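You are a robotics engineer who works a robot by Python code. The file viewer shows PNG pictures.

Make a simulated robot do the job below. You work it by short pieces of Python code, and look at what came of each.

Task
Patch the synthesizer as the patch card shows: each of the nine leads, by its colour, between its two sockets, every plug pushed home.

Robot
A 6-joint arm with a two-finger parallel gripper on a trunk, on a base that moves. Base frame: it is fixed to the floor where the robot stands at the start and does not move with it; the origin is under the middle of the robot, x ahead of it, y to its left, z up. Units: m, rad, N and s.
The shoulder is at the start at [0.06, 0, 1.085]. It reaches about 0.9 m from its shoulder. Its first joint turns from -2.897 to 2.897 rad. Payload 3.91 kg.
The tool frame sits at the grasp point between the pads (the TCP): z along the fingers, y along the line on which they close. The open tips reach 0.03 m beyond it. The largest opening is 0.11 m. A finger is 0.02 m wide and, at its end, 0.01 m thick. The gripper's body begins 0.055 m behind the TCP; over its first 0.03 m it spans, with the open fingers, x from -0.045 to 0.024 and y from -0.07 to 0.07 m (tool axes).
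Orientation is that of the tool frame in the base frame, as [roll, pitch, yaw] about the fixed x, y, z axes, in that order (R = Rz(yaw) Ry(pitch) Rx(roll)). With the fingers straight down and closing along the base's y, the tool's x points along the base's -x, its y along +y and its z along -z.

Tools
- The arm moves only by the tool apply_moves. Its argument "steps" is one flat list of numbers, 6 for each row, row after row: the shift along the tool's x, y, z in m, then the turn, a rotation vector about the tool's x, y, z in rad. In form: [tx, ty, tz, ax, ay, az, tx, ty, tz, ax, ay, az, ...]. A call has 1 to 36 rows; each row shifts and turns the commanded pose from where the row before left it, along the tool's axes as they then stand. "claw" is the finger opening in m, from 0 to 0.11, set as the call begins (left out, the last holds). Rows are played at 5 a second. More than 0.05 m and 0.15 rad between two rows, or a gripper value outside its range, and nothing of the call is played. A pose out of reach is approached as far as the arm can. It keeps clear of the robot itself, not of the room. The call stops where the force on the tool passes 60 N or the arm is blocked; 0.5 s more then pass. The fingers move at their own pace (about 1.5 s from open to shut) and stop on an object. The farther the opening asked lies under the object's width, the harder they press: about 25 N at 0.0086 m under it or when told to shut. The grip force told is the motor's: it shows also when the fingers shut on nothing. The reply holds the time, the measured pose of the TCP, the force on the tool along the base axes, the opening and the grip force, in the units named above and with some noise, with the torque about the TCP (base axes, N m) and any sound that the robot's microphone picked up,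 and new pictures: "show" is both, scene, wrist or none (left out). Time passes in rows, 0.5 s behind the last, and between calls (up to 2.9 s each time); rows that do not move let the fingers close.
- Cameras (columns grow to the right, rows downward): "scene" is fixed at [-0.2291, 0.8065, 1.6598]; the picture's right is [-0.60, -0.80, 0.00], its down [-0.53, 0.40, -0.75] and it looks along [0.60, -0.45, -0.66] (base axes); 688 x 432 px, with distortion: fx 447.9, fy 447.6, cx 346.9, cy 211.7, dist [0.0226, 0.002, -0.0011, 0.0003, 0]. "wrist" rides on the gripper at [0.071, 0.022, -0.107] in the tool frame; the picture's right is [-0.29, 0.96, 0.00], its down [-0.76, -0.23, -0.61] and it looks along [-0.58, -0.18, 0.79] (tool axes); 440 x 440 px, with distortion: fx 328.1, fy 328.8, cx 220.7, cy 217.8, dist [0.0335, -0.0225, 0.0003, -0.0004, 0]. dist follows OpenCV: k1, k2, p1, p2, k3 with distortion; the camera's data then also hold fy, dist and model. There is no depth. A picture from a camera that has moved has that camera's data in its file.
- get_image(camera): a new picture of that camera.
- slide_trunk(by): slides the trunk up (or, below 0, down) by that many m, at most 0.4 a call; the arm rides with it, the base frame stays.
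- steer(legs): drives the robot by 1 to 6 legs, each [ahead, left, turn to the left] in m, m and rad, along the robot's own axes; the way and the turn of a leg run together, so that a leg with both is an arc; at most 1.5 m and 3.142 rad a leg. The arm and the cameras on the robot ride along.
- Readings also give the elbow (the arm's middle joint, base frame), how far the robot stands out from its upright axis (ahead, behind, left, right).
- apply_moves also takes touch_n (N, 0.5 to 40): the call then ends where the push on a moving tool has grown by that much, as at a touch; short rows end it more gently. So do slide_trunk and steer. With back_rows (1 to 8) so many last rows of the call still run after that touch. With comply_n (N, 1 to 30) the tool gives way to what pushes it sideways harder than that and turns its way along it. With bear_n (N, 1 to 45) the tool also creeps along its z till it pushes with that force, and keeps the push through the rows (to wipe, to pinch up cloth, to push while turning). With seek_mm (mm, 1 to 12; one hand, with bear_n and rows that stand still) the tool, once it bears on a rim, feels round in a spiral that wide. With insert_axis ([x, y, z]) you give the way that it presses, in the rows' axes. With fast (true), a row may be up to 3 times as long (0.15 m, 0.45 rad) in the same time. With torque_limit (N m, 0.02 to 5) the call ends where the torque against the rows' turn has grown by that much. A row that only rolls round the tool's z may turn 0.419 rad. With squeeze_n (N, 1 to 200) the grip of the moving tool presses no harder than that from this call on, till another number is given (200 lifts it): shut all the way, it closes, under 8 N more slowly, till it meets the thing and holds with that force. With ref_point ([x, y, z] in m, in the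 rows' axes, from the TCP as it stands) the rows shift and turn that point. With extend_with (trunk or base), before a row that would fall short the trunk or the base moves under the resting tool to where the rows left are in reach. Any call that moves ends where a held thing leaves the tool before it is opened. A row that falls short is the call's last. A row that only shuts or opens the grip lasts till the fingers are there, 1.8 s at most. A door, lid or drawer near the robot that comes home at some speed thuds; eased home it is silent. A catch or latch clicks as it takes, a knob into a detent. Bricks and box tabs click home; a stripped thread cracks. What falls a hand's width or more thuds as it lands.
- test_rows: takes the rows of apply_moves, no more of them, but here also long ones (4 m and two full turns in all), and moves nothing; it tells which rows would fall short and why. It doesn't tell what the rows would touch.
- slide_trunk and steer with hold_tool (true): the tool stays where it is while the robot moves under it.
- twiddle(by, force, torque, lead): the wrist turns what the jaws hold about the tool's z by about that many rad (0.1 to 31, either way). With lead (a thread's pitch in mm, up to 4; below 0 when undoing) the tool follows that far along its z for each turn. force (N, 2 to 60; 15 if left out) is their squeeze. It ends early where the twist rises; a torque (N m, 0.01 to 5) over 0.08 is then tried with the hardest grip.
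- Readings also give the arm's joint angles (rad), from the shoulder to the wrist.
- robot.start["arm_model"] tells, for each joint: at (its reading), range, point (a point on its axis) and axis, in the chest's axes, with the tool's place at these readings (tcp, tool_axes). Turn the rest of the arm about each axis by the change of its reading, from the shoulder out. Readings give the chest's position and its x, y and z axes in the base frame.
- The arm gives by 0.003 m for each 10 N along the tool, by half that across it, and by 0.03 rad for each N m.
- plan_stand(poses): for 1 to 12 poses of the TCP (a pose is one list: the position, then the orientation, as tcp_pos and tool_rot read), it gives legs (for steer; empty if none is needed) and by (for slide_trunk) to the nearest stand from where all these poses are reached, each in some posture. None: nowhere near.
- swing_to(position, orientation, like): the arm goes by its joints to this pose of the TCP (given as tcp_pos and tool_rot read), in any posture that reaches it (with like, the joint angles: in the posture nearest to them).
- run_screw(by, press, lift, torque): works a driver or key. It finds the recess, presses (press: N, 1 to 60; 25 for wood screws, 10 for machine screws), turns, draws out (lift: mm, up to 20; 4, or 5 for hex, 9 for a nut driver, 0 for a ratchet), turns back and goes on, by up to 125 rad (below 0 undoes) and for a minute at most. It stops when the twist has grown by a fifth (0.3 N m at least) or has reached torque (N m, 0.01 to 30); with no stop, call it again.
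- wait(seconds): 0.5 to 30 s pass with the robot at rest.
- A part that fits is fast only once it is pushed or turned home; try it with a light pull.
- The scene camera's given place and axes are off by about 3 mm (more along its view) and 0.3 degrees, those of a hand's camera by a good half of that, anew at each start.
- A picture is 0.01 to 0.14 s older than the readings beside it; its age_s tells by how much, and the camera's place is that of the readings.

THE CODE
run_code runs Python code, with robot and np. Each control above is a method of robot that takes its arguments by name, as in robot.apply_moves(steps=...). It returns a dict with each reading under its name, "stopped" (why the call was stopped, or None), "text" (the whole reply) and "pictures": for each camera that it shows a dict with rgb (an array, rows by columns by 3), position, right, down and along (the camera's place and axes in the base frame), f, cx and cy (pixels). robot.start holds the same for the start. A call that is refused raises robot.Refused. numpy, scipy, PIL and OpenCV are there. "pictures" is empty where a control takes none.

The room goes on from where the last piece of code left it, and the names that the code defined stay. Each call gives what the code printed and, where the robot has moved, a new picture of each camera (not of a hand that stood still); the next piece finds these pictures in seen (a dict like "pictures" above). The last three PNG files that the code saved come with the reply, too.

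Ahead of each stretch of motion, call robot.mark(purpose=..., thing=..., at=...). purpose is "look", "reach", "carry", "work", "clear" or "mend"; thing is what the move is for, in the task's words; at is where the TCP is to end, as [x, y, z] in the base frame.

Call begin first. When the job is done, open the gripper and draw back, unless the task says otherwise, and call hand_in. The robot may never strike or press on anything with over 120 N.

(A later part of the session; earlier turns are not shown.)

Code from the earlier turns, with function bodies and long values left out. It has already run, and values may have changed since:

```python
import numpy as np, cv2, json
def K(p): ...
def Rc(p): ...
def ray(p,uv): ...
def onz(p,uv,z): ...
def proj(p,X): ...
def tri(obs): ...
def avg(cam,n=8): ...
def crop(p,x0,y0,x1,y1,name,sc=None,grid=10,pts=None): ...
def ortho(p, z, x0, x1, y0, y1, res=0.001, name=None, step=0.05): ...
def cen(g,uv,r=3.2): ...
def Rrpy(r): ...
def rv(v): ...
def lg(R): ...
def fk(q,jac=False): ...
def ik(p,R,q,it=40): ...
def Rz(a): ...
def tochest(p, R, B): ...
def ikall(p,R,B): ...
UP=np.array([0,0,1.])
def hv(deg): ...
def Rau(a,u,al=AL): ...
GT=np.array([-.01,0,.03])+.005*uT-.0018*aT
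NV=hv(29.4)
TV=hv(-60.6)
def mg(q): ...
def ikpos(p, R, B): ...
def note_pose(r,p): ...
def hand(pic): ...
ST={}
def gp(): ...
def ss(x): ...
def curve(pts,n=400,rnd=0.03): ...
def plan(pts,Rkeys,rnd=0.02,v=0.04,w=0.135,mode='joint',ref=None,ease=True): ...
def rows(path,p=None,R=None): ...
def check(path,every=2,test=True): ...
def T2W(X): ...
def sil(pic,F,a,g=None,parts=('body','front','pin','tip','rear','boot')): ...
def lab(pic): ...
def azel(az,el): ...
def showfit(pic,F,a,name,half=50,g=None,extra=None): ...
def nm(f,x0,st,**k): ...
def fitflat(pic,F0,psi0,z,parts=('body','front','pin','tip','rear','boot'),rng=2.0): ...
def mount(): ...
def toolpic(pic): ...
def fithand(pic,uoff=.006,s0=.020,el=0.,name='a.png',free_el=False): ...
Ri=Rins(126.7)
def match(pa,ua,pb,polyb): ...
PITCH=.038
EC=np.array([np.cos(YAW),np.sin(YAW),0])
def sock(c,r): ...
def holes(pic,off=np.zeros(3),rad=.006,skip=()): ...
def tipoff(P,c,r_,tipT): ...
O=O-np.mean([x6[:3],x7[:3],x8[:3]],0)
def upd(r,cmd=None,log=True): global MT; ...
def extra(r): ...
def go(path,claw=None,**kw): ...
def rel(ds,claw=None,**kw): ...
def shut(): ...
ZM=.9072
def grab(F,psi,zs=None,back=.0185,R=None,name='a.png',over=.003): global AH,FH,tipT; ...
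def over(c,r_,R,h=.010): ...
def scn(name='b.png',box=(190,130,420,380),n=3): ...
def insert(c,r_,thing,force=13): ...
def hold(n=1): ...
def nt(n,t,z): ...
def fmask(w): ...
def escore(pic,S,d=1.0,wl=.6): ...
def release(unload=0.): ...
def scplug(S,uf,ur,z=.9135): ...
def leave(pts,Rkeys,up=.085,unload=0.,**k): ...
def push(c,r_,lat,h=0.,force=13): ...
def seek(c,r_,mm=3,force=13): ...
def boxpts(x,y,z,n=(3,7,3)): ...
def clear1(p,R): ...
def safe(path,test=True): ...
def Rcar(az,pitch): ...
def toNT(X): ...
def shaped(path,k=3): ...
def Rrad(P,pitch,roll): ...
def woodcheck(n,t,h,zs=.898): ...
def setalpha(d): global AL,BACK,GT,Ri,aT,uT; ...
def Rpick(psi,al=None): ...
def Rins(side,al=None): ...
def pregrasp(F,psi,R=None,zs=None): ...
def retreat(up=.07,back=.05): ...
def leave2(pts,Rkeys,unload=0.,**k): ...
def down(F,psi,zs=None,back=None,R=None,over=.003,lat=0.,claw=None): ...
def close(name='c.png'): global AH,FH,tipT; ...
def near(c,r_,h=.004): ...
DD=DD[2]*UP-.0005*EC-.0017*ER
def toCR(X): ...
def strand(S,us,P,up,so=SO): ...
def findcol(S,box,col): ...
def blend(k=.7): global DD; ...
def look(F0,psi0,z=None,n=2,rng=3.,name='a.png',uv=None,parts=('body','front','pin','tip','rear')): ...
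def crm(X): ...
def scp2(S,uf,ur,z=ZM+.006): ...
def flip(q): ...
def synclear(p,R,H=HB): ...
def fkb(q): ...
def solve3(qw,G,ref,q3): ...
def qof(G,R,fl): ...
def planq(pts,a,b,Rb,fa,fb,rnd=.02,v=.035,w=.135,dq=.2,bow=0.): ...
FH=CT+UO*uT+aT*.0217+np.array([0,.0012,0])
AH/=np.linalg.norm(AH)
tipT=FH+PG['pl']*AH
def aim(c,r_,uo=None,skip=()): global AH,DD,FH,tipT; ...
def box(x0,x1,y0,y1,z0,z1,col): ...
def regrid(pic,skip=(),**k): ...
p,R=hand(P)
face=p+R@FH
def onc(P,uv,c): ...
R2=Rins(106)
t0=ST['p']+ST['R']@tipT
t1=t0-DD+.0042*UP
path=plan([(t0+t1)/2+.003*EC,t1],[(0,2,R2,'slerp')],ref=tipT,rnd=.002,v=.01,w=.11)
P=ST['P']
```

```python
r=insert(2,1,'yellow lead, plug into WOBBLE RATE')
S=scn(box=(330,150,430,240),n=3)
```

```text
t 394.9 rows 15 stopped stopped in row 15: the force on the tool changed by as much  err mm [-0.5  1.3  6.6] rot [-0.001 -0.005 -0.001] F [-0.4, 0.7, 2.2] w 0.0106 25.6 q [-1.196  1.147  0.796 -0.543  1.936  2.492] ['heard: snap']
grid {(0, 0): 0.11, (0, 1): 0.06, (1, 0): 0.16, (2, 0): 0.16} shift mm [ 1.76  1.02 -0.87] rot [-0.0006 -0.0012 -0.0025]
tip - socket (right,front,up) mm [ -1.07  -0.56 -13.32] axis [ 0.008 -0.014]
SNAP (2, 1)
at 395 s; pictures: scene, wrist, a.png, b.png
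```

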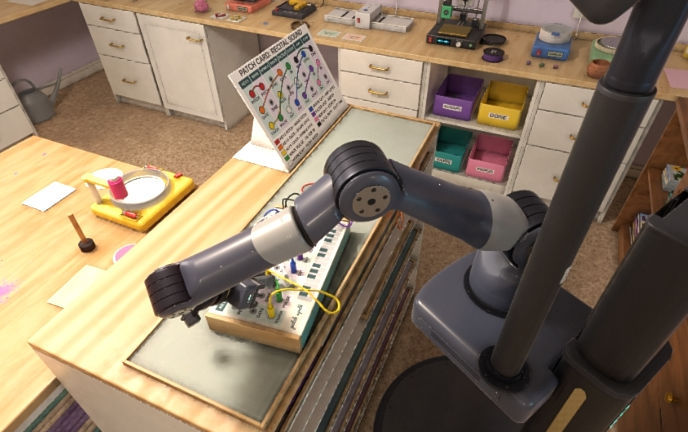

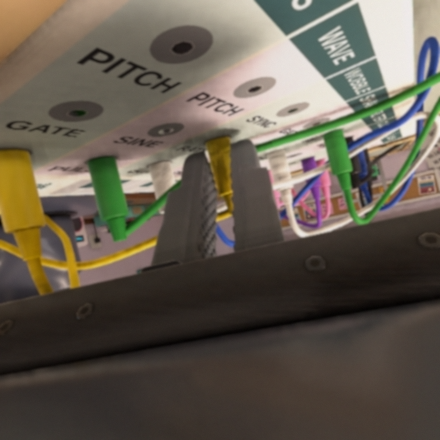

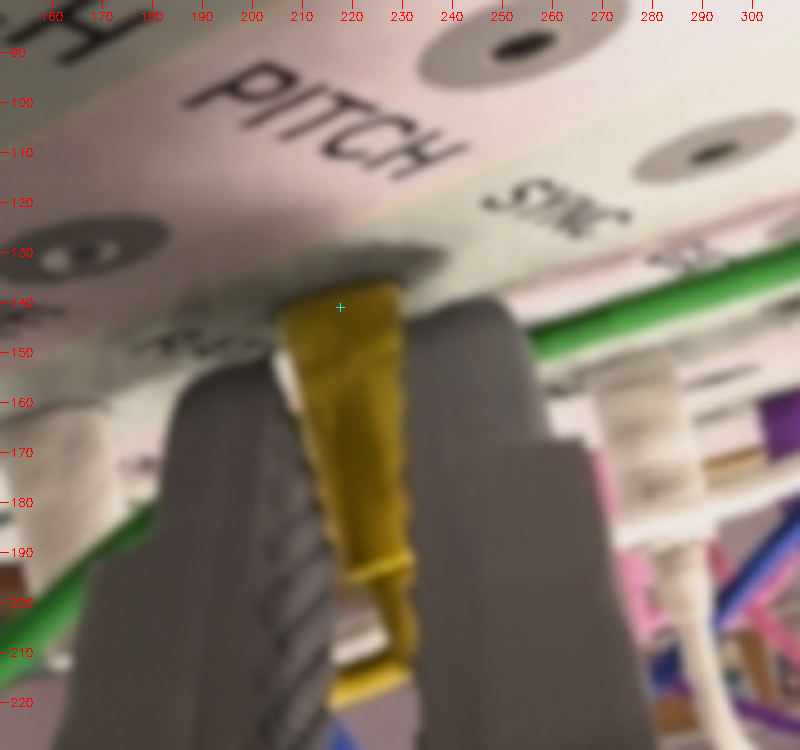

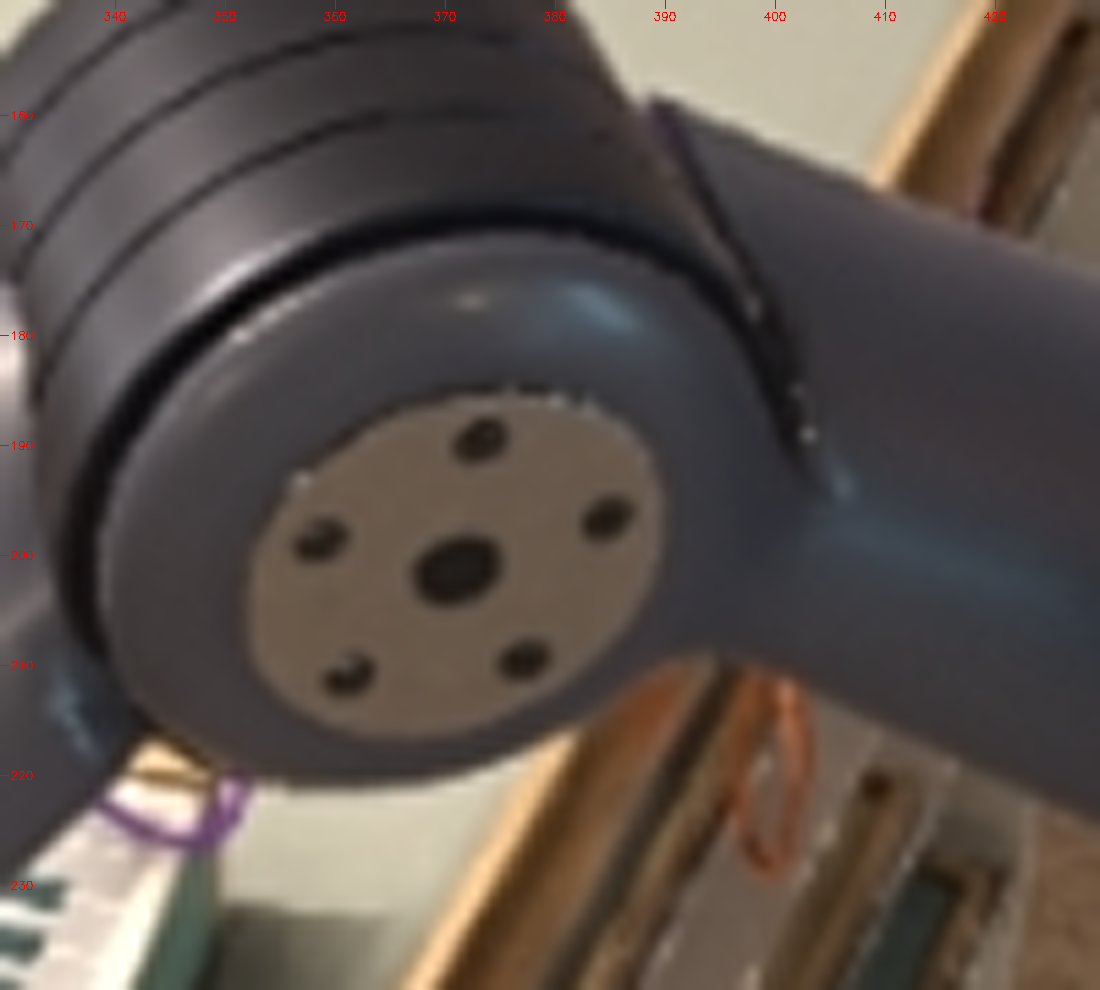

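```python
z=ST['R'][:,2]
setalpha(35)
Fo=np.array([.447,.246,ZM+.005])+.013*hv(68);po=68
pre,Rp=pregrasp(Fo,po);pre=pre+.004*UP;print(toNT(pre),ikpos(pre-Rp@GT,Rp,ST['B']).round(2))
g=gp()
pts=[g-.03*z,g-.05*z+.06*UP,nt(.55,-.25,1.125),nt(.50,-.03,1.10),pre+.07*UP-.015*hv(po),pre]
path=leave2(pts,[(1.0,5.0,Rp)],rnd=.035,v=.042,w=.14)
safe(path)
for i,(p,R) in list(enumerate(path))[::2]:
    G=p+R@GT;print(i,toNT(G),ikpos(p,R,ST['B']).round(2),(clear1(p,R)[0]*1e3).round(0))
```

```text
[0.498 0.015 0.936] [0.36 0.68 1.99 1.28 1.02 0.57]
rows 27 clear table,synth,plugs,card mm [ 46.  20.  23. 282.] at [26  0  0 26] | min elbow 0.51 min j6 1.02 max j6 2.23 max|j5| 1.28 max|j7| 2.49 step 0.15
would fall short: row 3, 4 (row 3: joint 5 at its end (1 is at the shoulder); short by 0.024 m and 0.052 rad; another posture of the arm reaches the last pose; with extend_with the robot looks for a place from which the rows are in reach)
0 [ 0.579 -0.335  0.975] [-1.2   1.15  0.8  -0.54  1.94  2.49] [ 51.  20.  23. 465.]
2 [ 0.585 -0.359  1.021] [-1.2   1.16  0.6  -0.5   2.11  2.38] [100.  73.  79. 489.]
4 [ 0.582 -0.352  1.067] [-1.12  1.11  0.51 -0.35  2.23  2.24] [157. 121. 133. 473.]
6 [ 0.571 -0.318  1.092] [-1.01  0.98  0.63 -0.15  2.21  2.17] [197. 156. 148. 432.]
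8 [ 0.559 -0.279  1.109] [-0.87  0.86  0.78  0.03  2.15  2.09] [218. 177. 152. 392.]
10 [ 0.549 -0.241  1.119] [-0.71  0.75  0.94  0.19  2.06  1.99] [233. 192. 159. 349.]
12 [ 0.539 -0.201  1.119] [-0.54  0.65  1.1   0.34  1.94  1.86] [231. 190. 157. 304.]
14 [ 0.53  -0.162  1.115] [-0.37  0.56  1.26  0.47  1.82  1.72] [225. 185. 156. 290.]
16 [ 0.521 -0.121  1.11 ] [-0.18  0.48  1.41  0.59  1.7   1.56] [220. 189. 176. 290.]
18 [ 0.511 -0.079  1.105] [0.   0.42 1.55 0.71 1.59 1.41] [215. 205. 210. 298.]
20 [ 0.502 -0.038  1.09 ] [0.18 0.38 1.7  0.83 1.46 1.24] [202. 211. 246. 314.]
22 [ 0.493 -0.004  1.053] [0.31 0.39 1.86 0.98 1.27 1.03] [164. 194. 256. 324.]
24 [0.491 0.018 0.99 ] [0.38 0.52 1.99 1.18 1.09 0.74] [107. 159. 235. 312.]
26 [0.498 0.015 0.936] [0.36 0.68 1.99 1.28 1.02 0.57] [ 46. 125. 218. 282.]
at 395 s; pictures: scene, wrist
```

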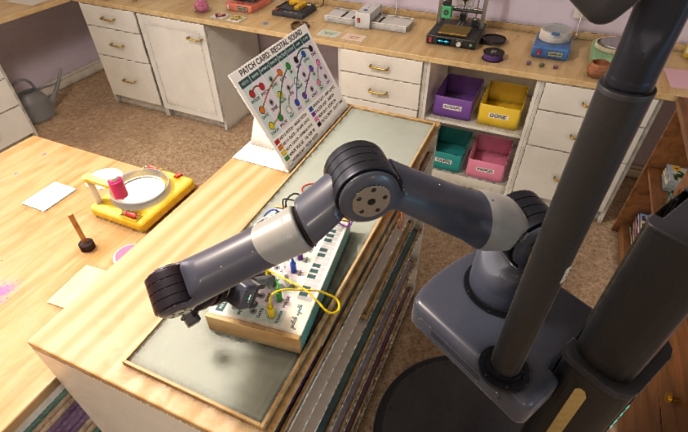

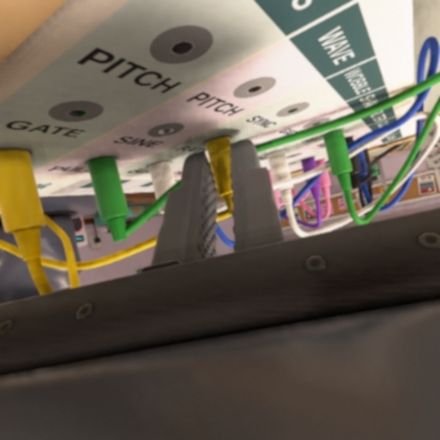

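```python
pq,qs=planq(pts,.25,5.0,Rp,False,False,rnd=.035,v=.042,w=.14,bow=-.15)
path=release()+pq
safe(path)
for i,(p,R) in list(enumerate(path))[:5]+list(enumerate(path))[5::3]:
    G=p+R@GT;print(i,toNT(G),ikpos(p,R,ST['B']).round(2),(clear1(p,R)[0]*1e3).round(0),'plug y in hand',round((R.T@(sock(2,1)+.03*UP-p))[1],4))
```

```text
rows 24 clear table,synth,plugs,card mm [ 46.  20.  23. 282.] at [23  0  0 23] | min elbow 0.77 min j6 1.02 max j6 1.95 max|j5| 1.28 max|j7| 2.49 step 0.13
every row is in reach
0 [ 0.579 -0.335  0.975] [-1.2   1.15  0.8  -0.54  1.94  2.49] [ 51.  20.  23. 465.] plug y in hand 0.0022
1 [ 0.581 -0.344  0.988] [-1.2   1.13  0.77 -0.53  1.95  2.47] [ 70.  40.  39. 475.] plug y in hand 0.0021
2 [ 0.584 -0.356  1.011] [-1.2   1.05  0.78 -0.48  1.91  2.41] [110.  81.  69. 486.] plug y in hand 0.0016
3 [ 0.585 -0.362  1.034] [-1.19  0.97  0.81 -0.41  1.86  2.35] [151. 119.  99. 491.] plug y in hand 0.0019
4 [ 0.584 -0.359  1.056] [-1.16  0.88  0.86 -0.34  1.8   2.28] [190. 149. 126. 487.] plug y in hand 0.0045
5 [ 0.579 -0.345  1.074] [-1.11  0.79  0.93 -0.26  1.74  2.2 ] [214. 173. 149. 474.] plug y in hand 0.011
8 [ 0.559 -0.28   1.109] [-0.88  0.52  1.2   0.    1.56  1.94] [265. 224. 192. 415.] plug y in hand 0.0367
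11 [ 0.54  -0.205  1.119] [-0.57  0.32  1.46  0.3   1.39  1.64] [273. 232. 199. 359.] plug y in hand 0.0384
14 [ 0.522 -0.128  1.111] [-0.22  0.22  1.68  0.59  1.26  1.35] [252. 213. 205. 330.] plug y in hand -0.0074
17 [ 0.505 -0.051  1.097] [0.12 0.19 1.86 0.86 1.18 1.08] [224. 205. 246. 339.] plug y in hand -0.1061
20 [0.491 0.009 1.028] [0.35 0.39 1.98 1.11 1.12 0.83] [146. 176. 243. 329.] plug y in hand -0.2011
23 [0.498 0.015 0.936] [0.36 0.68 1.99 1.28 1.02 0.57] [ 46. 125. 218. 282.] plug y in hand -0.2199
at 395 s; pictures: scene, wrist
```

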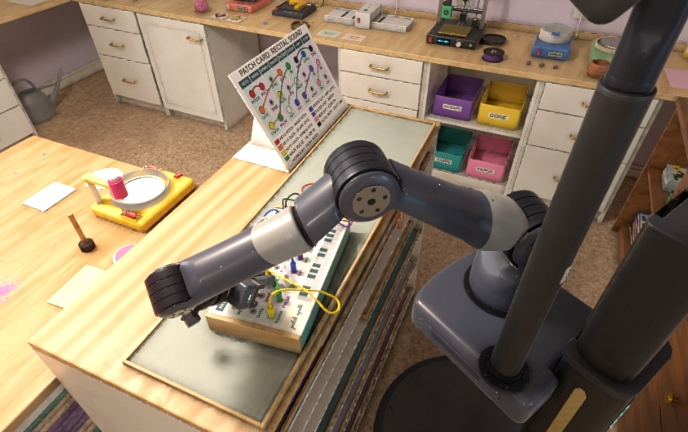

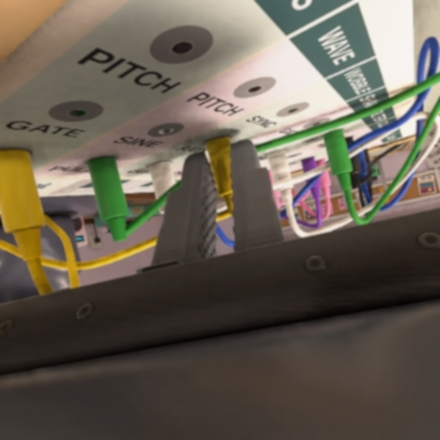

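```python
robot.mark(purpose='reach',thing='orange lead, first plug',at=[float(x) for x in path[-1][0]])
go(path,claw=.023)
F,psi=look(Fo,po,rng=8.)
S=scn(box=(190,170,400,360),n=4)
```

```text
t 400.9 rows 24 stopped  err mm [-1.8 -1.5 -1. ] rot [ 0.002  0.005 -0.   ] F [-0.3, 0.2, -0.1] w 0.0227 0.0 q [0.356 0.682 1.988 1.283 1.025 0.564] []
plug [0.4544 0.2555 0.9122] [0.521 0.    0.912] 67.0 score 3.53 shift [1.9 1.3 0. ]
at 401 s; pictures: scene, wrist, a.png, b.png
```

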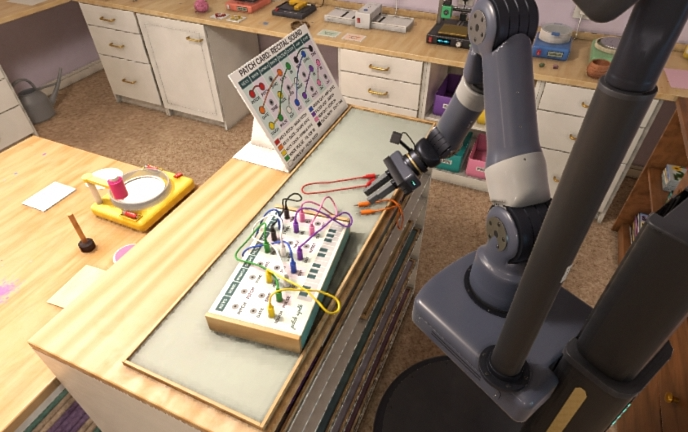

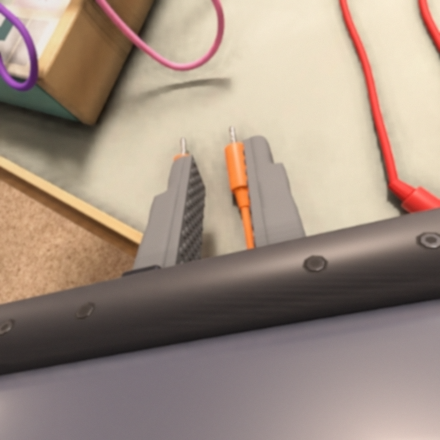

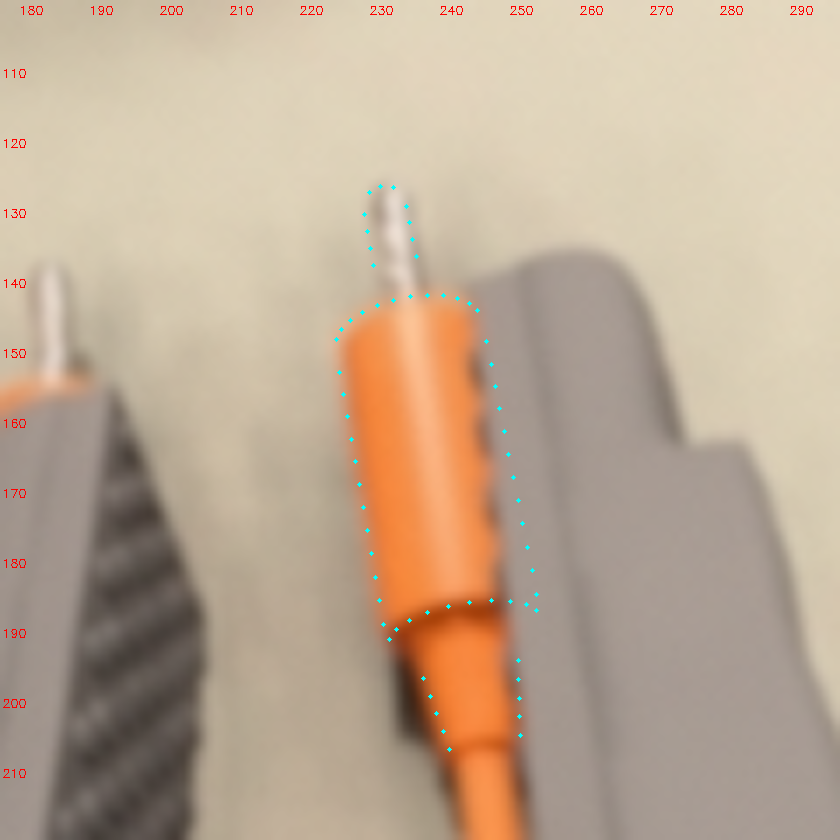

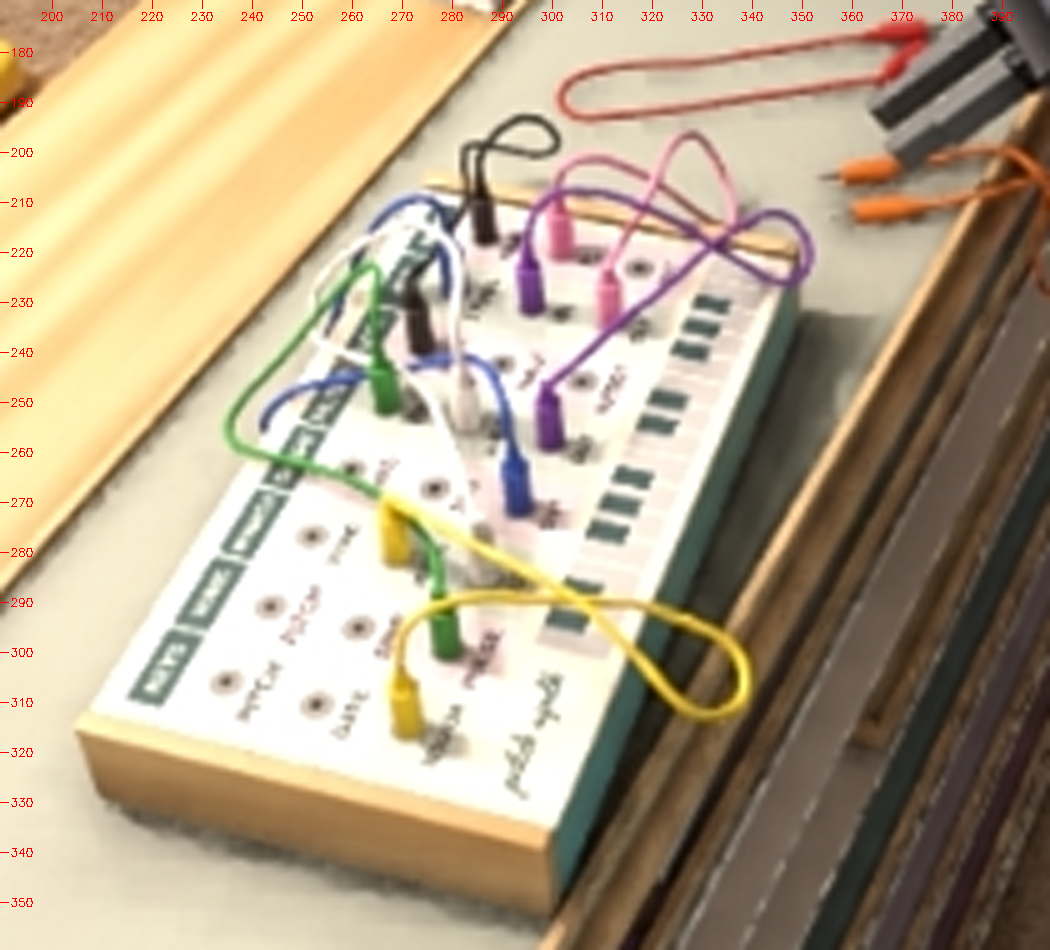

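```python
P=ST['P']
strand(S,[(265,267),(260,265),(252,263),(244,261)],P,[(257,148),(290,138),(330,125),(380,106),(439,80)])
st,z=down(F,psi,back=.0205)
if st and z<.916: close()
```

```text
(265, 267) [2.747 0.437 0.957] res 0.6
(260, 265) [2.806 0.112 0.957] res 0.5
(252, 263) [ 2.82  -0.376  0.957] res 0.1
(244, 261) [ 2.854 -0.883  0.956] res 0.6
t 403.1 rows 11 stopped stopped in row 9: the force on the tool changed by as much a err mm [ 0.7 -0.3  4.4] rot [ 0.009 -0.002 -0.   ] F [-0.2, -0.4, 2.6] w 0.0227 0.0 q [0.332 0.757 1.977 1.363 0.998 0.49 ] []
grip z 0.9136
t 404.1 rows 1 stopped  err mm [ 0.8 -0.6  0.3] rot [ 0.007 -0.002 -0.001] F [0.5, -0.6, 3.0] w 0.0109 24.7 q [0.332 0.757 1.977 1.363 0.998 0.49 ] []
in hand: s,y,yaw [18.38  0.9  -0.45] score 3.5 tip px [215.2 122.9]
at 404 s; pictures: scene, wrist, c.png
```

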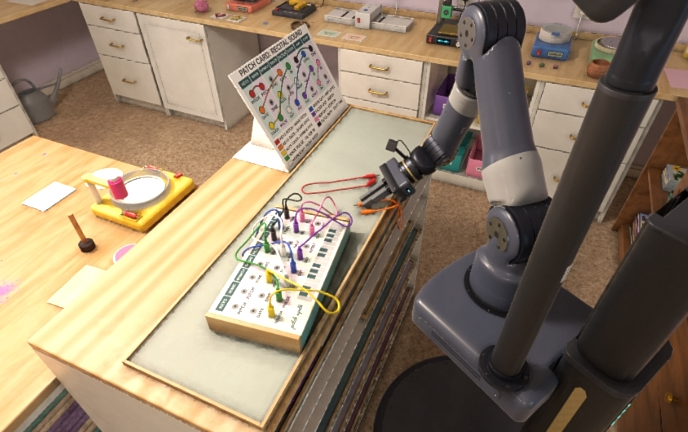

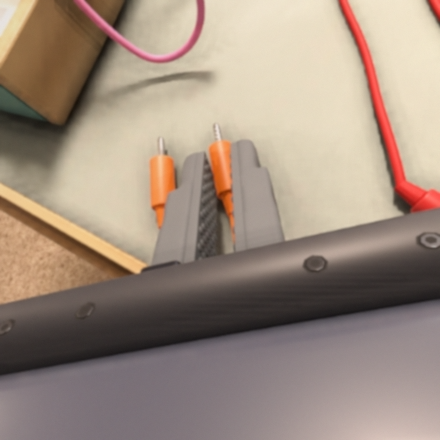

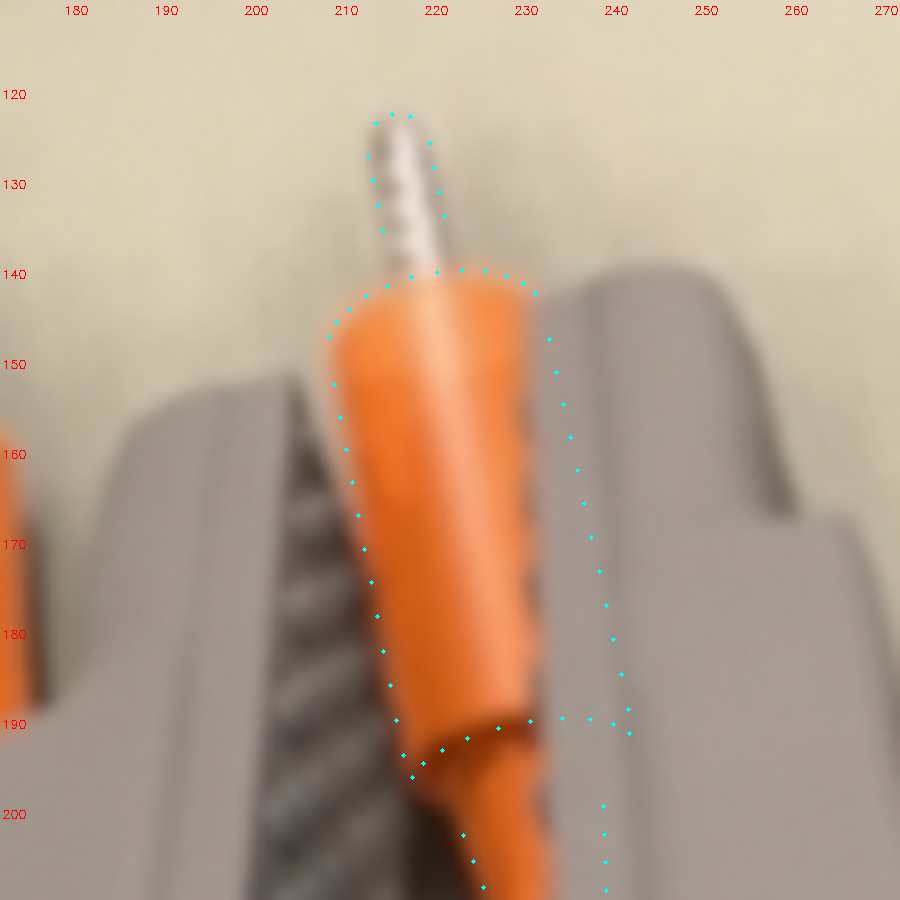

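```python
g=gp();print(toNT(g))
pts=[g+.05*UP,nt(.49,.015,1.20),nt(.52,.01,1.305),nt(.69,-.05,1.305),nt(.83,-.27,1.30),nt(.868,-.55,1.287)]
path=plan(pts,[(1,4,Rrad(pts[3],38,100)),(4,5.8,Rrad(pts[5],17,90))],rnd=.05,v=.045,w=.14)
print(len(path));path=shaped(path)
safe(path)
for i,(p,R) in list(enumerate(path))[::4]:
    G=p+R@GT;print(i,toNT(G),ikpos(p,R,ST['B']).round(2),'plug',(R@AH).round(2))
st=np.array(rows(path)).reshape(-1,6);print(len(path),np.linalg.norm(st[:,:3],axis=1).max(),np.linalg.norm(st[:,3:],axis=1).max())
```

```text
[0.506 0.014 0.913]
28
rows 31 clear table,synth,plugs,card mm [ 34. 113. 210. 271.] at [0 0 0 0] | min elbow 0.32 min j6 0.42 max j6 1.34 max|j5| 1.34 max|j7| 1.82 step 0.14
every row is in reach
0 [0.506 0.014 0.924] [0.33 0.72 1.98 1.34 1.   0.53] plug [0.38 0.92 0.  ]
4 [0.501 0.014 1.038] [0.3  0.37 1.9  1.01 1.11 0.96] plug [ 0.29  0.95 -0.1 ]
8 [0.5   0.013 1.187] [0.16 0.09 1.6  0.61 1.33 1.31] plug [ 0.15  0.92 -0.37]
12 [ 0.565 -0.007  1.287] [-0.13  0.02  1.38  0.29  1.16  1.51] plug [ 0.27  0.81 -0.52]
16 [ 0.694 -0.084  1.304] [-0.47  0.19  1.29 -0.02  0.76  1.78] plug [ 0.39  0.81 -0.44]
20 [ 0.793 -0.221  1.301] [-0.68  0.43  1.08 -0.03  0.58  1.72] plug [ 0.23  0.91 -0.35]
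24 [ 0.844 -0.381  1.295] [-0.86  0.66  0.85  0.14  0.43  1.46] plug [ 0.01  0.96 -0.28]
28 [ 0.864 -0.52   1.288] [-1.02  0.92  0.48  0.05  0.47  1.52] plug [-0.1   0.96 -0.25]
31 0.04337308637653968 0.10931051995648973
at 404 s; pictures: scene, wrist
```

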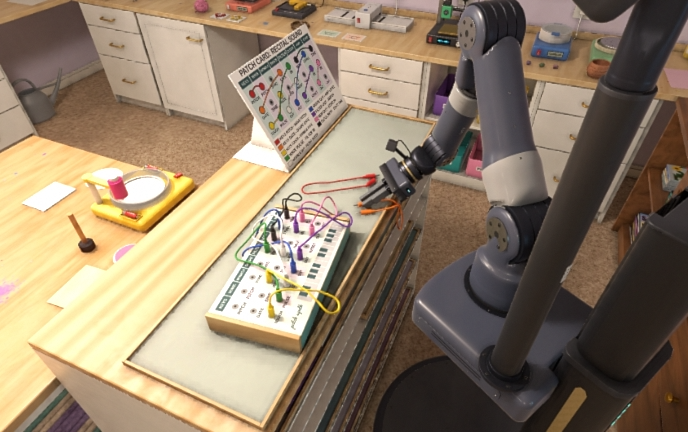

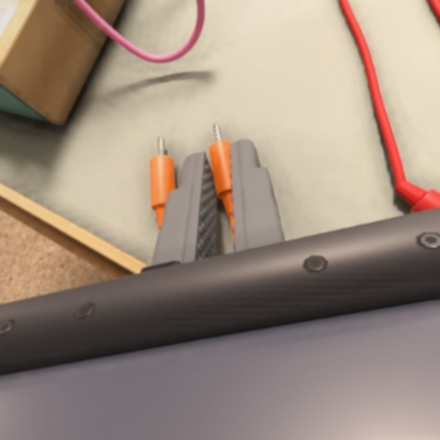

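```python
pts=[g+.05*UP,nt(.49,.02,1.20),nt(.515,.025,1.31),nt(.705,-.025,1.31),nt(.835,-.26,1.30),nt(.868,-.55,1.287)]
path=shaped(plan(pts,[(1,4,Rrad(pts[3],38,100)),(4,5.8,Rrad(pts[5],17,90))],rnd=.045,v=.045,w=.14))
safe(path)
robot.mark(purpose='carry',thing='orange lead',at=[float(x) for x in path[-1][0]])
go(path)
for i in range(3):
    r=robot.get_image(camera='scene');Sx=r['pictures']['scene']
    try: uv=findcol(Sx,(20,260,160,345),'orange');print(uv.round(1),toNT(onz(Sx,uv,.95)))
    except Exception as ex: print('none')
S=scn(box=(0,150,420,370),n=1)
```

```text
rows 32 clear table,synth,plugs,card mm [ 33. 113. 210. 271.] at [0 0 0 0] | min elbow 0.32 min j6 0.42 max j6 1.37 max|j5| 1.34 max|j7| 1.82 step 0.14
every row is in reach
t 411.6 rows 32 stopped  err mm [-0.1  2.1 -1.1] rot [-0.002  0.004  0.004] F [0.4, -0.2, -0.2] w 0.0109 25.0 q [-1.056  1.004  0.335 -0.016  0.532  1.59 ] []
[100.7 262. ] [ 0.931 -0.431  0.95 ]
[ 99.9 263.6] [ 0.929 -0.435  0.95 ]
[ 98.9 265.2] [ 0.928 -0.439  0.95 ]
at 412 s; pictures: scene, wrist, b.png
```

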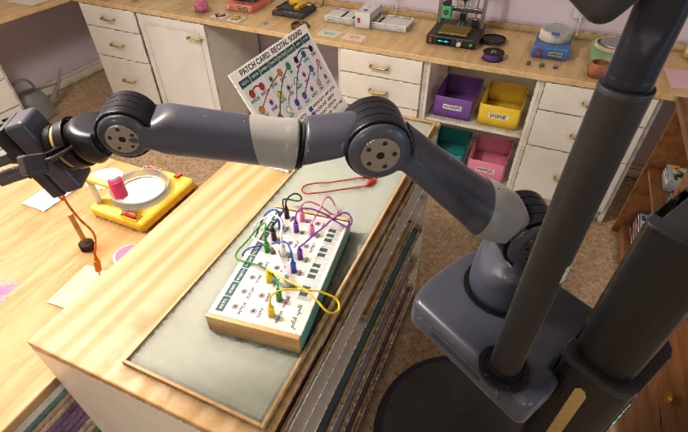

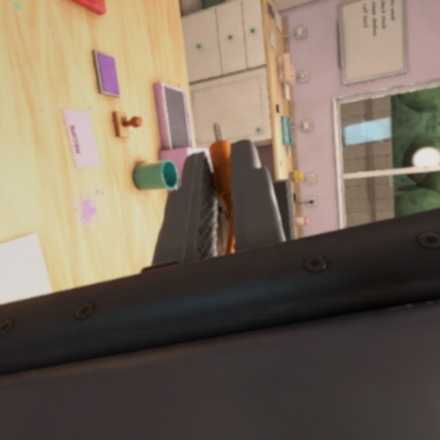

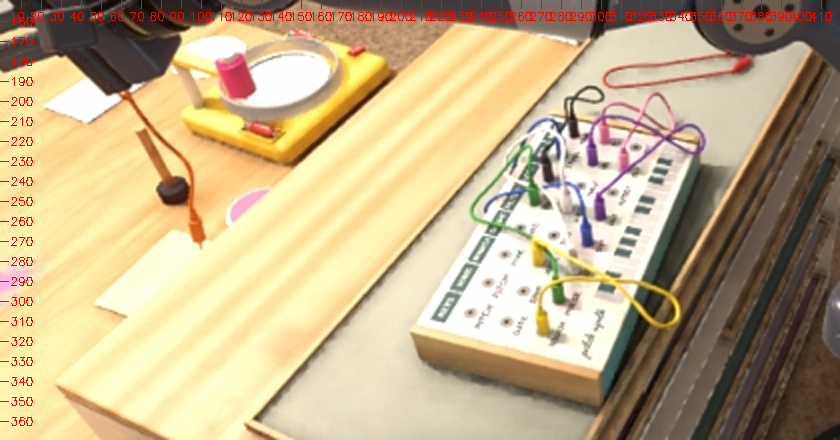

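```python
S=avg('scene',4);ST['S']=S;crop(S,0,100,200,330,'b.png',grid=10,pts=proj(S,[gp(),gp()-ST['R']@AH*.02,gp()-ST['R']@AH*.06,gp()-ST['R']@AH*.10]))
uv=findcol(S,(20,240,160,345),'orange');print(uv)
for z in (.95,.98,1.0,1.02,1.04,1.06): print(z,toNT(onz(S,uv,z)))
print(toNT(gp()),toNT(gp()-ST['R']@AH*.06))
```

```text
[ 90.96774194 269.64516129]
0.95 [ 0.933 -0.455  0.95 ]
0.98 [ 0.902 -0.47   0.98 ]
1.0 [ 0.881 -0.48   1.   ]
1.02 [ 0.86 -0.49  1.02]
1.04 [ 0.84  -0.501  1.04 ]
1.06 [ 0.819 -0.511  1.06 ]
[ 0.868 -0.551  1.287] [ 0.845 -0.497  1.301]
at 414 s; pictures: b.png
```

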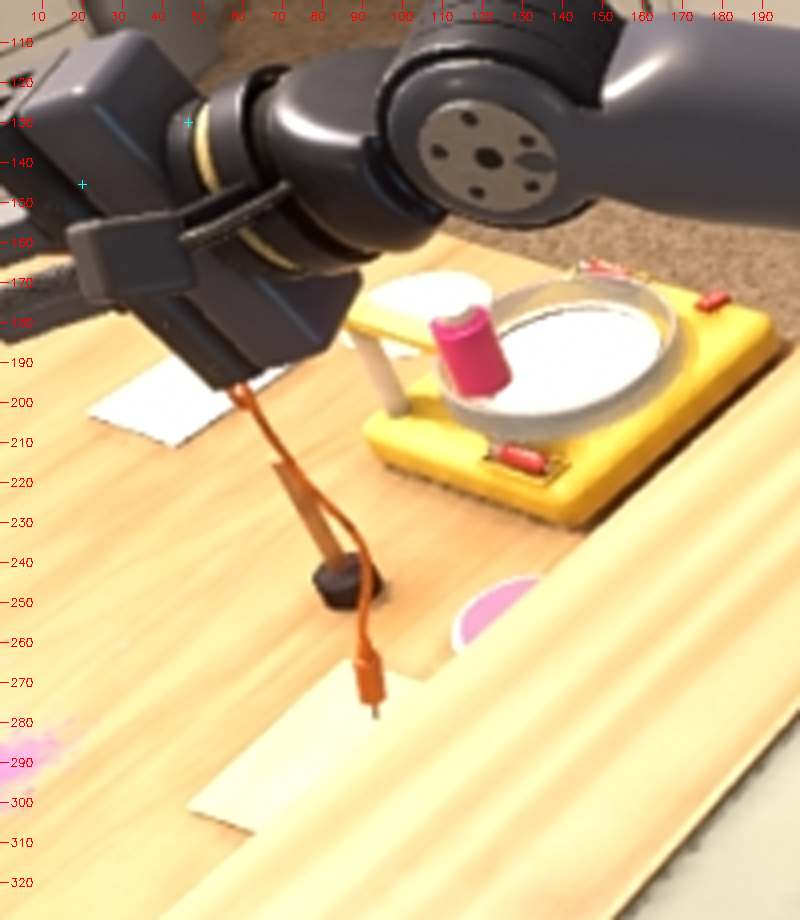

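```python
S=avg('scene',6);crop(S,35,175,105,285,'b.png',grid=10,sc=10)
for uv in [(60,200),(88,232),(92,262),(93,278)]:
    print(uv,[tuple(map(float,toNT(onz(S,uv,z)))) for z in (1.0,1.05,1.1,1.15,1.2,1.25)])
```

```text
(60, 200) [(1.111, -0.351, 1.0), (1.041, -0.386, 1.05), (0.972, -0.422, 1.1), (0.903, -0.457, 1.15), (0.833, -0.492, 1.2), (0.764, -0.527, 1.25)]
(88, 232) [(0.97, -0.405, 1.0), (0.911, -0.436, 1.05), (0.853, -0.467, 1.1), (0.794, -0.498, 1.15), (0.735, -0.529, 1.2), (0.677, -0.56, 1.25)]
(92, 262) [(0.895, -0.465, 1.0), (0.842, -0.491, 1.05), (0.789, -0.518, 1.1), (0.736, -0.544, 1.15), (0.683, -0.571, 1.2), (0.63, -0.597, 1.25)]
(93, 278) [(0.861, -0.494, 1.0), (0.811, -0.519, 1.05), (0.76, -0.543, 1.1), (0.71, -0.567, 1.15), (0.66, -0.592, 1.2), (0.609, -0.616, 1.25)]
at 414 s; pictures: b.png
```

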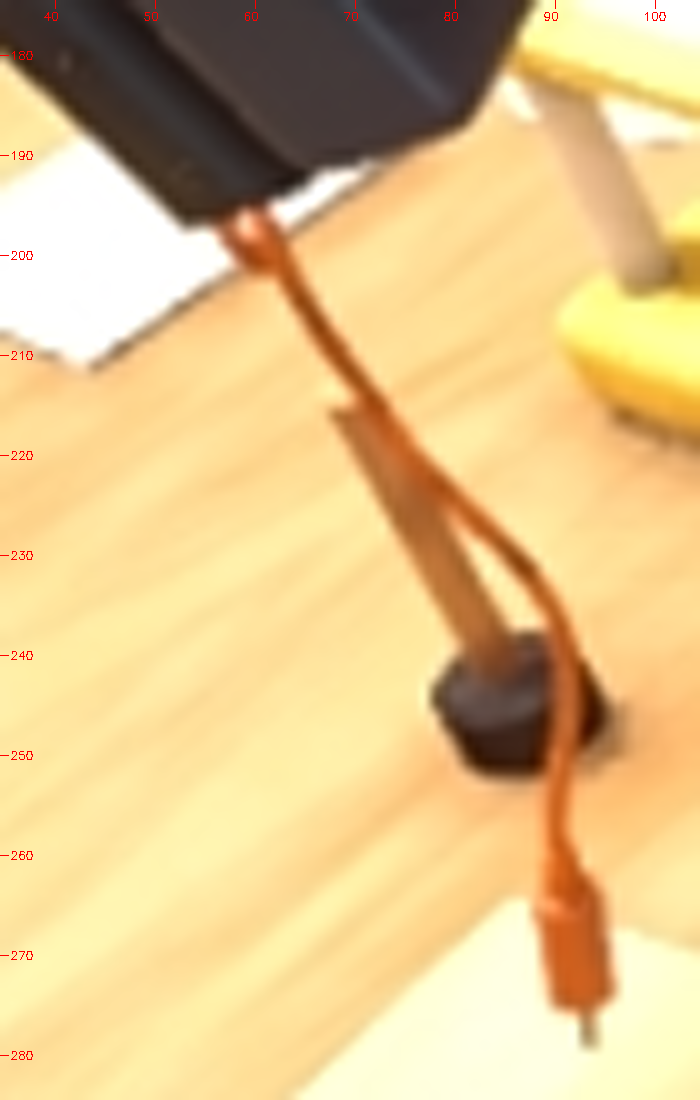

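```python
uv0=findcol(S,(20,240,160,345),'orange');g0=gp();R0=ST['R'].copy()
tg=nt(.72,-.605,1.245)
path=shaped(plan([tg],[],v=.03))
safe(path)
robot.mark(purpose='carry',thing='orange lead',at=[float(x) for x in path[-1][0]])
go(path)
S=avg('scene',4);ST['S']=S;crop(S,40,180,260,420,'b.png',grid=10)
```

```text
rows 10 clear table,synth,plugs,card mm [296. 267. 269. 552.] at [9 9 9 0] | min elbow 0.4 min j6 0.29 max j6 0.5 max|j5| 0.92 max|j7| 2.55 step 0.19
every row is in reach
t 416.2 rows 10 stopped  err mm [ 0.8 -1.4 -0.7] rot [-0.001  0.004  0.001] F [-0.1, 0.9, -0.8] w 0.0109 24.9 q [-1.281  0.691  1.004 -0.897  0.288  2.522] []
at 417 s; pictures: scene, wrist, b.png
```

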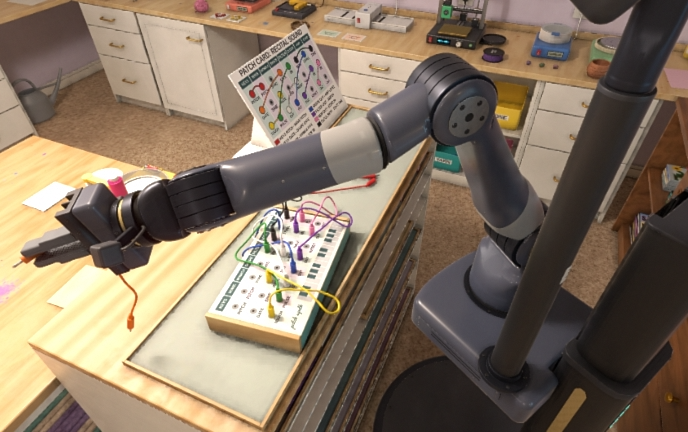

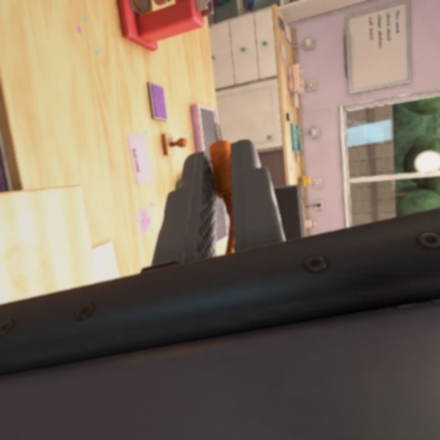

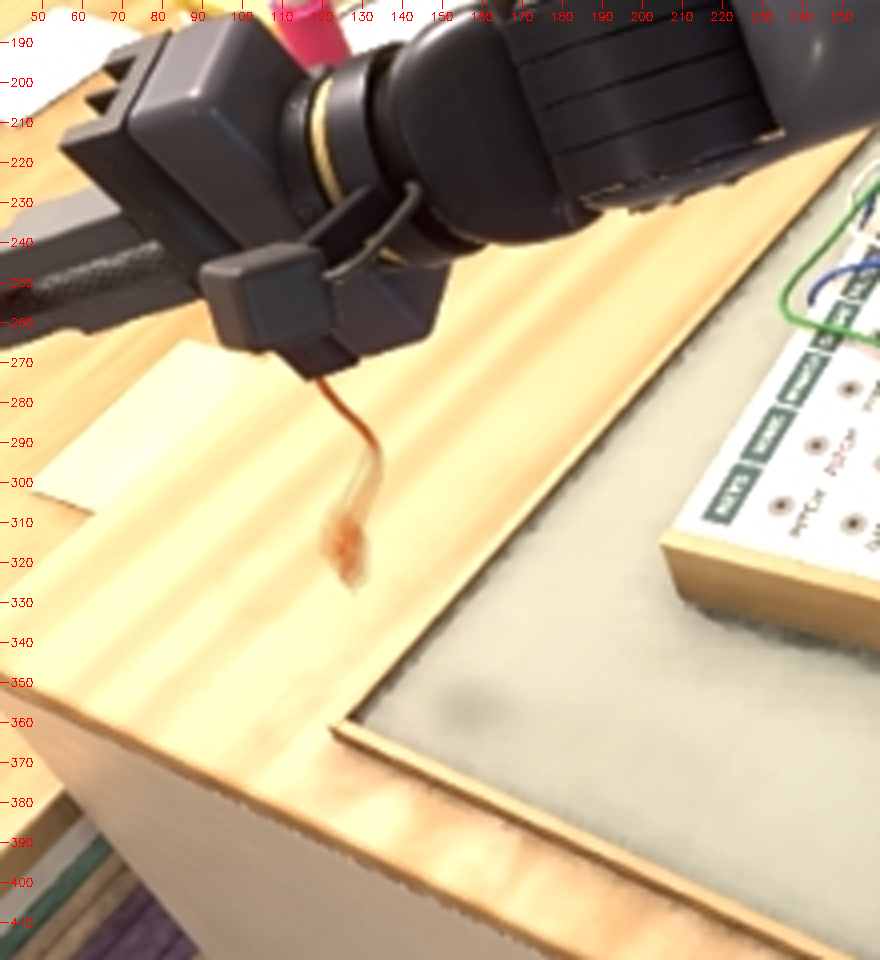

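```python
U=[]
for i in range(6):
    Sx=avg('scene',1);U.append(findcol(Sx,(100,295,170,345),'orange'))
U=np.array(U);print(U.round(1));uv1=U.mean(0)
S0=dict(S);S0['position']=np.array(S['position'])+(gp()-g0)
X,res=tri([(S0,uv0),(S,uv1)]);print('tri',toNT(X),res)
print('shadow',toNT(onz(S,(157,356),ZM)))
for z in (.96,.98,1.0,1.02): print(z,toNT(onz(S,uv1,z)))
```

```text
[[137.5 333.4]
 [137.5 333.5]
 [137.3 333.3]
 [137.4 333.3]
 [137.4 333.4]
 [137.4 333.4]]
tri [ 0.712 -0.546  0.979] [array([-0.9,  0.5]), array([ 0.9, -0.6])]
shadow [ 0.699 -0.543  0.907]
0.96 [ 0.727 -0.54   0.96 ]
0.98 [ 0.712 -0.548  0.98 ]
1.0 [ 0.697 -0.556  1.   ]
1.02 [ 0.681 -0.564  1.02 ]
at 419 s; pictures: none, as the robot has not moved
```

```python
C0=nt(.706,-.55,.913);dr=NV*-.697+TV*.717
e=over(0,1,Ri,h=.008)
pts=[nt(.718,-.606,1.203),C0+.05*dr+nt(.012,-.045,.262),C0+.125*dr+nt(.006,-.025,.208),C0+.18*dr+nt(0,-.008,.14),e+.012*UP,e]
path=plan(pts,[(.3,4.6,Ri)],rnd=.012,v=.021)
safe(path)
robot.mark(purpose='carry',thing='orange lead',at=[float(x) for x in path[-1][0]])
go(path);aim(0,1);blend(1.)
S=scn(box=(100,250,340,430),n=1)
```

```text
rows 20 clear table,synth,plugs,card mm [118.  91.  81. 549.] at [19 19 19 19] | min elbow 0.84 min j6 0.27 max j6 1.71 max|j5| 1.07 max|j7| 2.73 step 0.12
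every row is in reach
t 423.8 rows 20 stopped  err mm [ 2.8  0.  -0.1] rot [-0.004  0.001 -0.001] F [0.1, 0.8, 0.7] w 0.0109 25.4 q [-1.306  0.969  0.93  -0.468  1.642  2.297] []
grid {(0, 0): 0.17, (0, 1): 0.17, (1, 0): 0.07, (2, 0): 0.26} shift mm [-0.15 -0.49 -1.86] rot [-0.0017 -0.0016 -0.0014]
in hand: s,y,yaw [17.55  1.46 -1.24] score 4.04 tip px [215.7 124.2]
tip - socket (right,front,up) mm [ 2.  -1.8  7.1] axis [0.004 0.026]
use [ 0.9  -0.31  7.1 ]
at 424 s; pictures: scene, wrist, a.png, b.png
```

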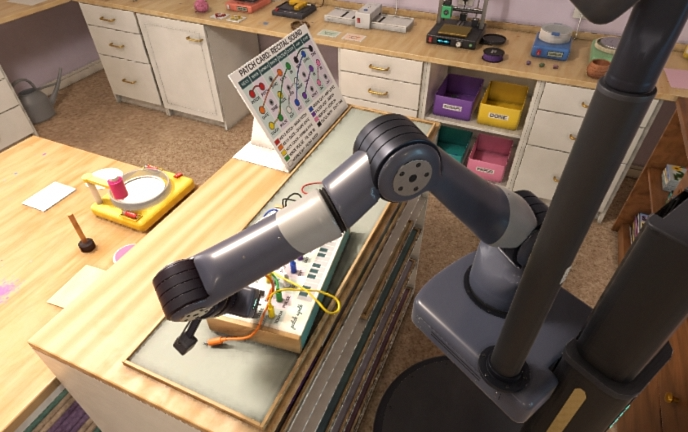

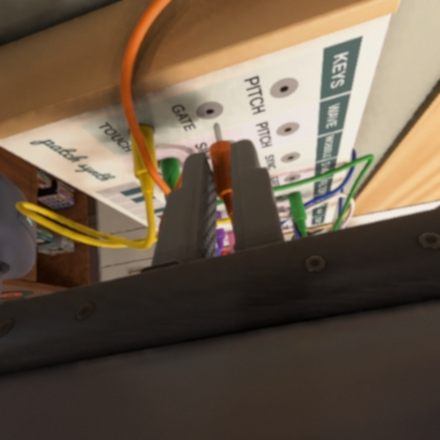

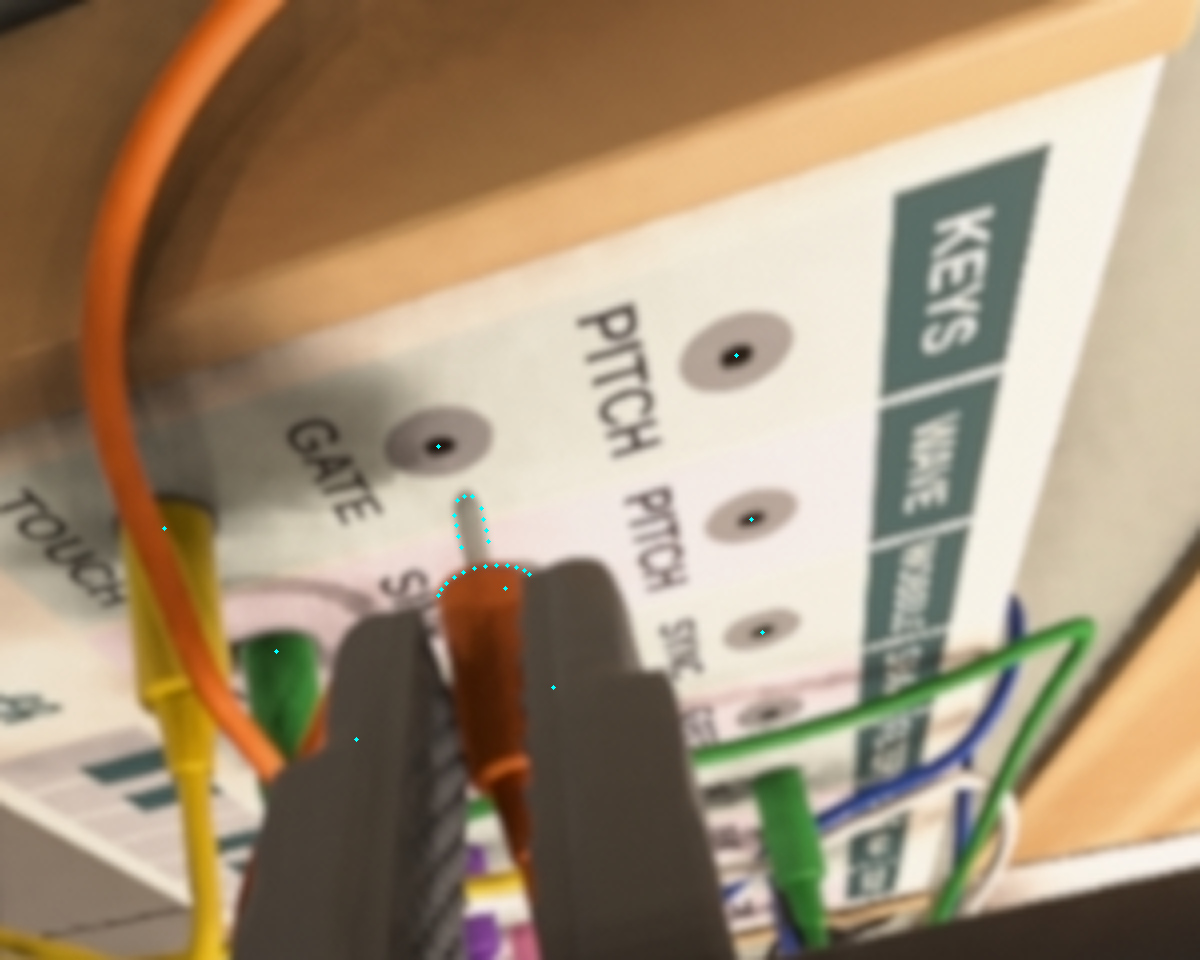

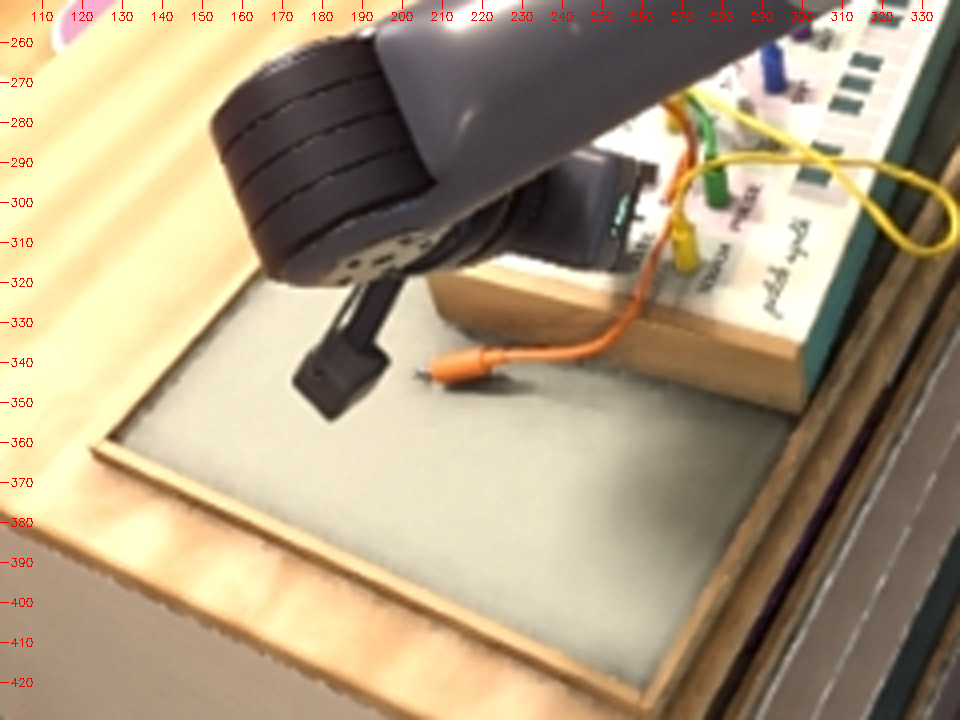

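```python
r=insert(0,1,'orange lead, plug into KEYS GATE')
S=scn(box=(180,270,300,370),n=3)
```

```text
t 427.1 rows 15 stopped  err mm [-0.6 -0.1  5.2] rot [-0.004  0.    -0.001] F [-0.8, 1.4, 10.7] w 0.0109 24.8 q [-1.311  0.997  0.944 -0.468  1.607  2.32 ] ['heard: snap']
grid {(0, 0): 0.04, (1, 0): 0.11, (2, 0): 0.1} shift mm [-1.17  1.51 -0.29] rot [-0.0002 -0.0002  0.0005]
tip - socket (right,front,up) mm [ -1.86   0.23 -12.29] axis [0.003 0.025]
SNAP (0, 1)
at 427 s; pictures: scene, wrist, a.png, b.png
```

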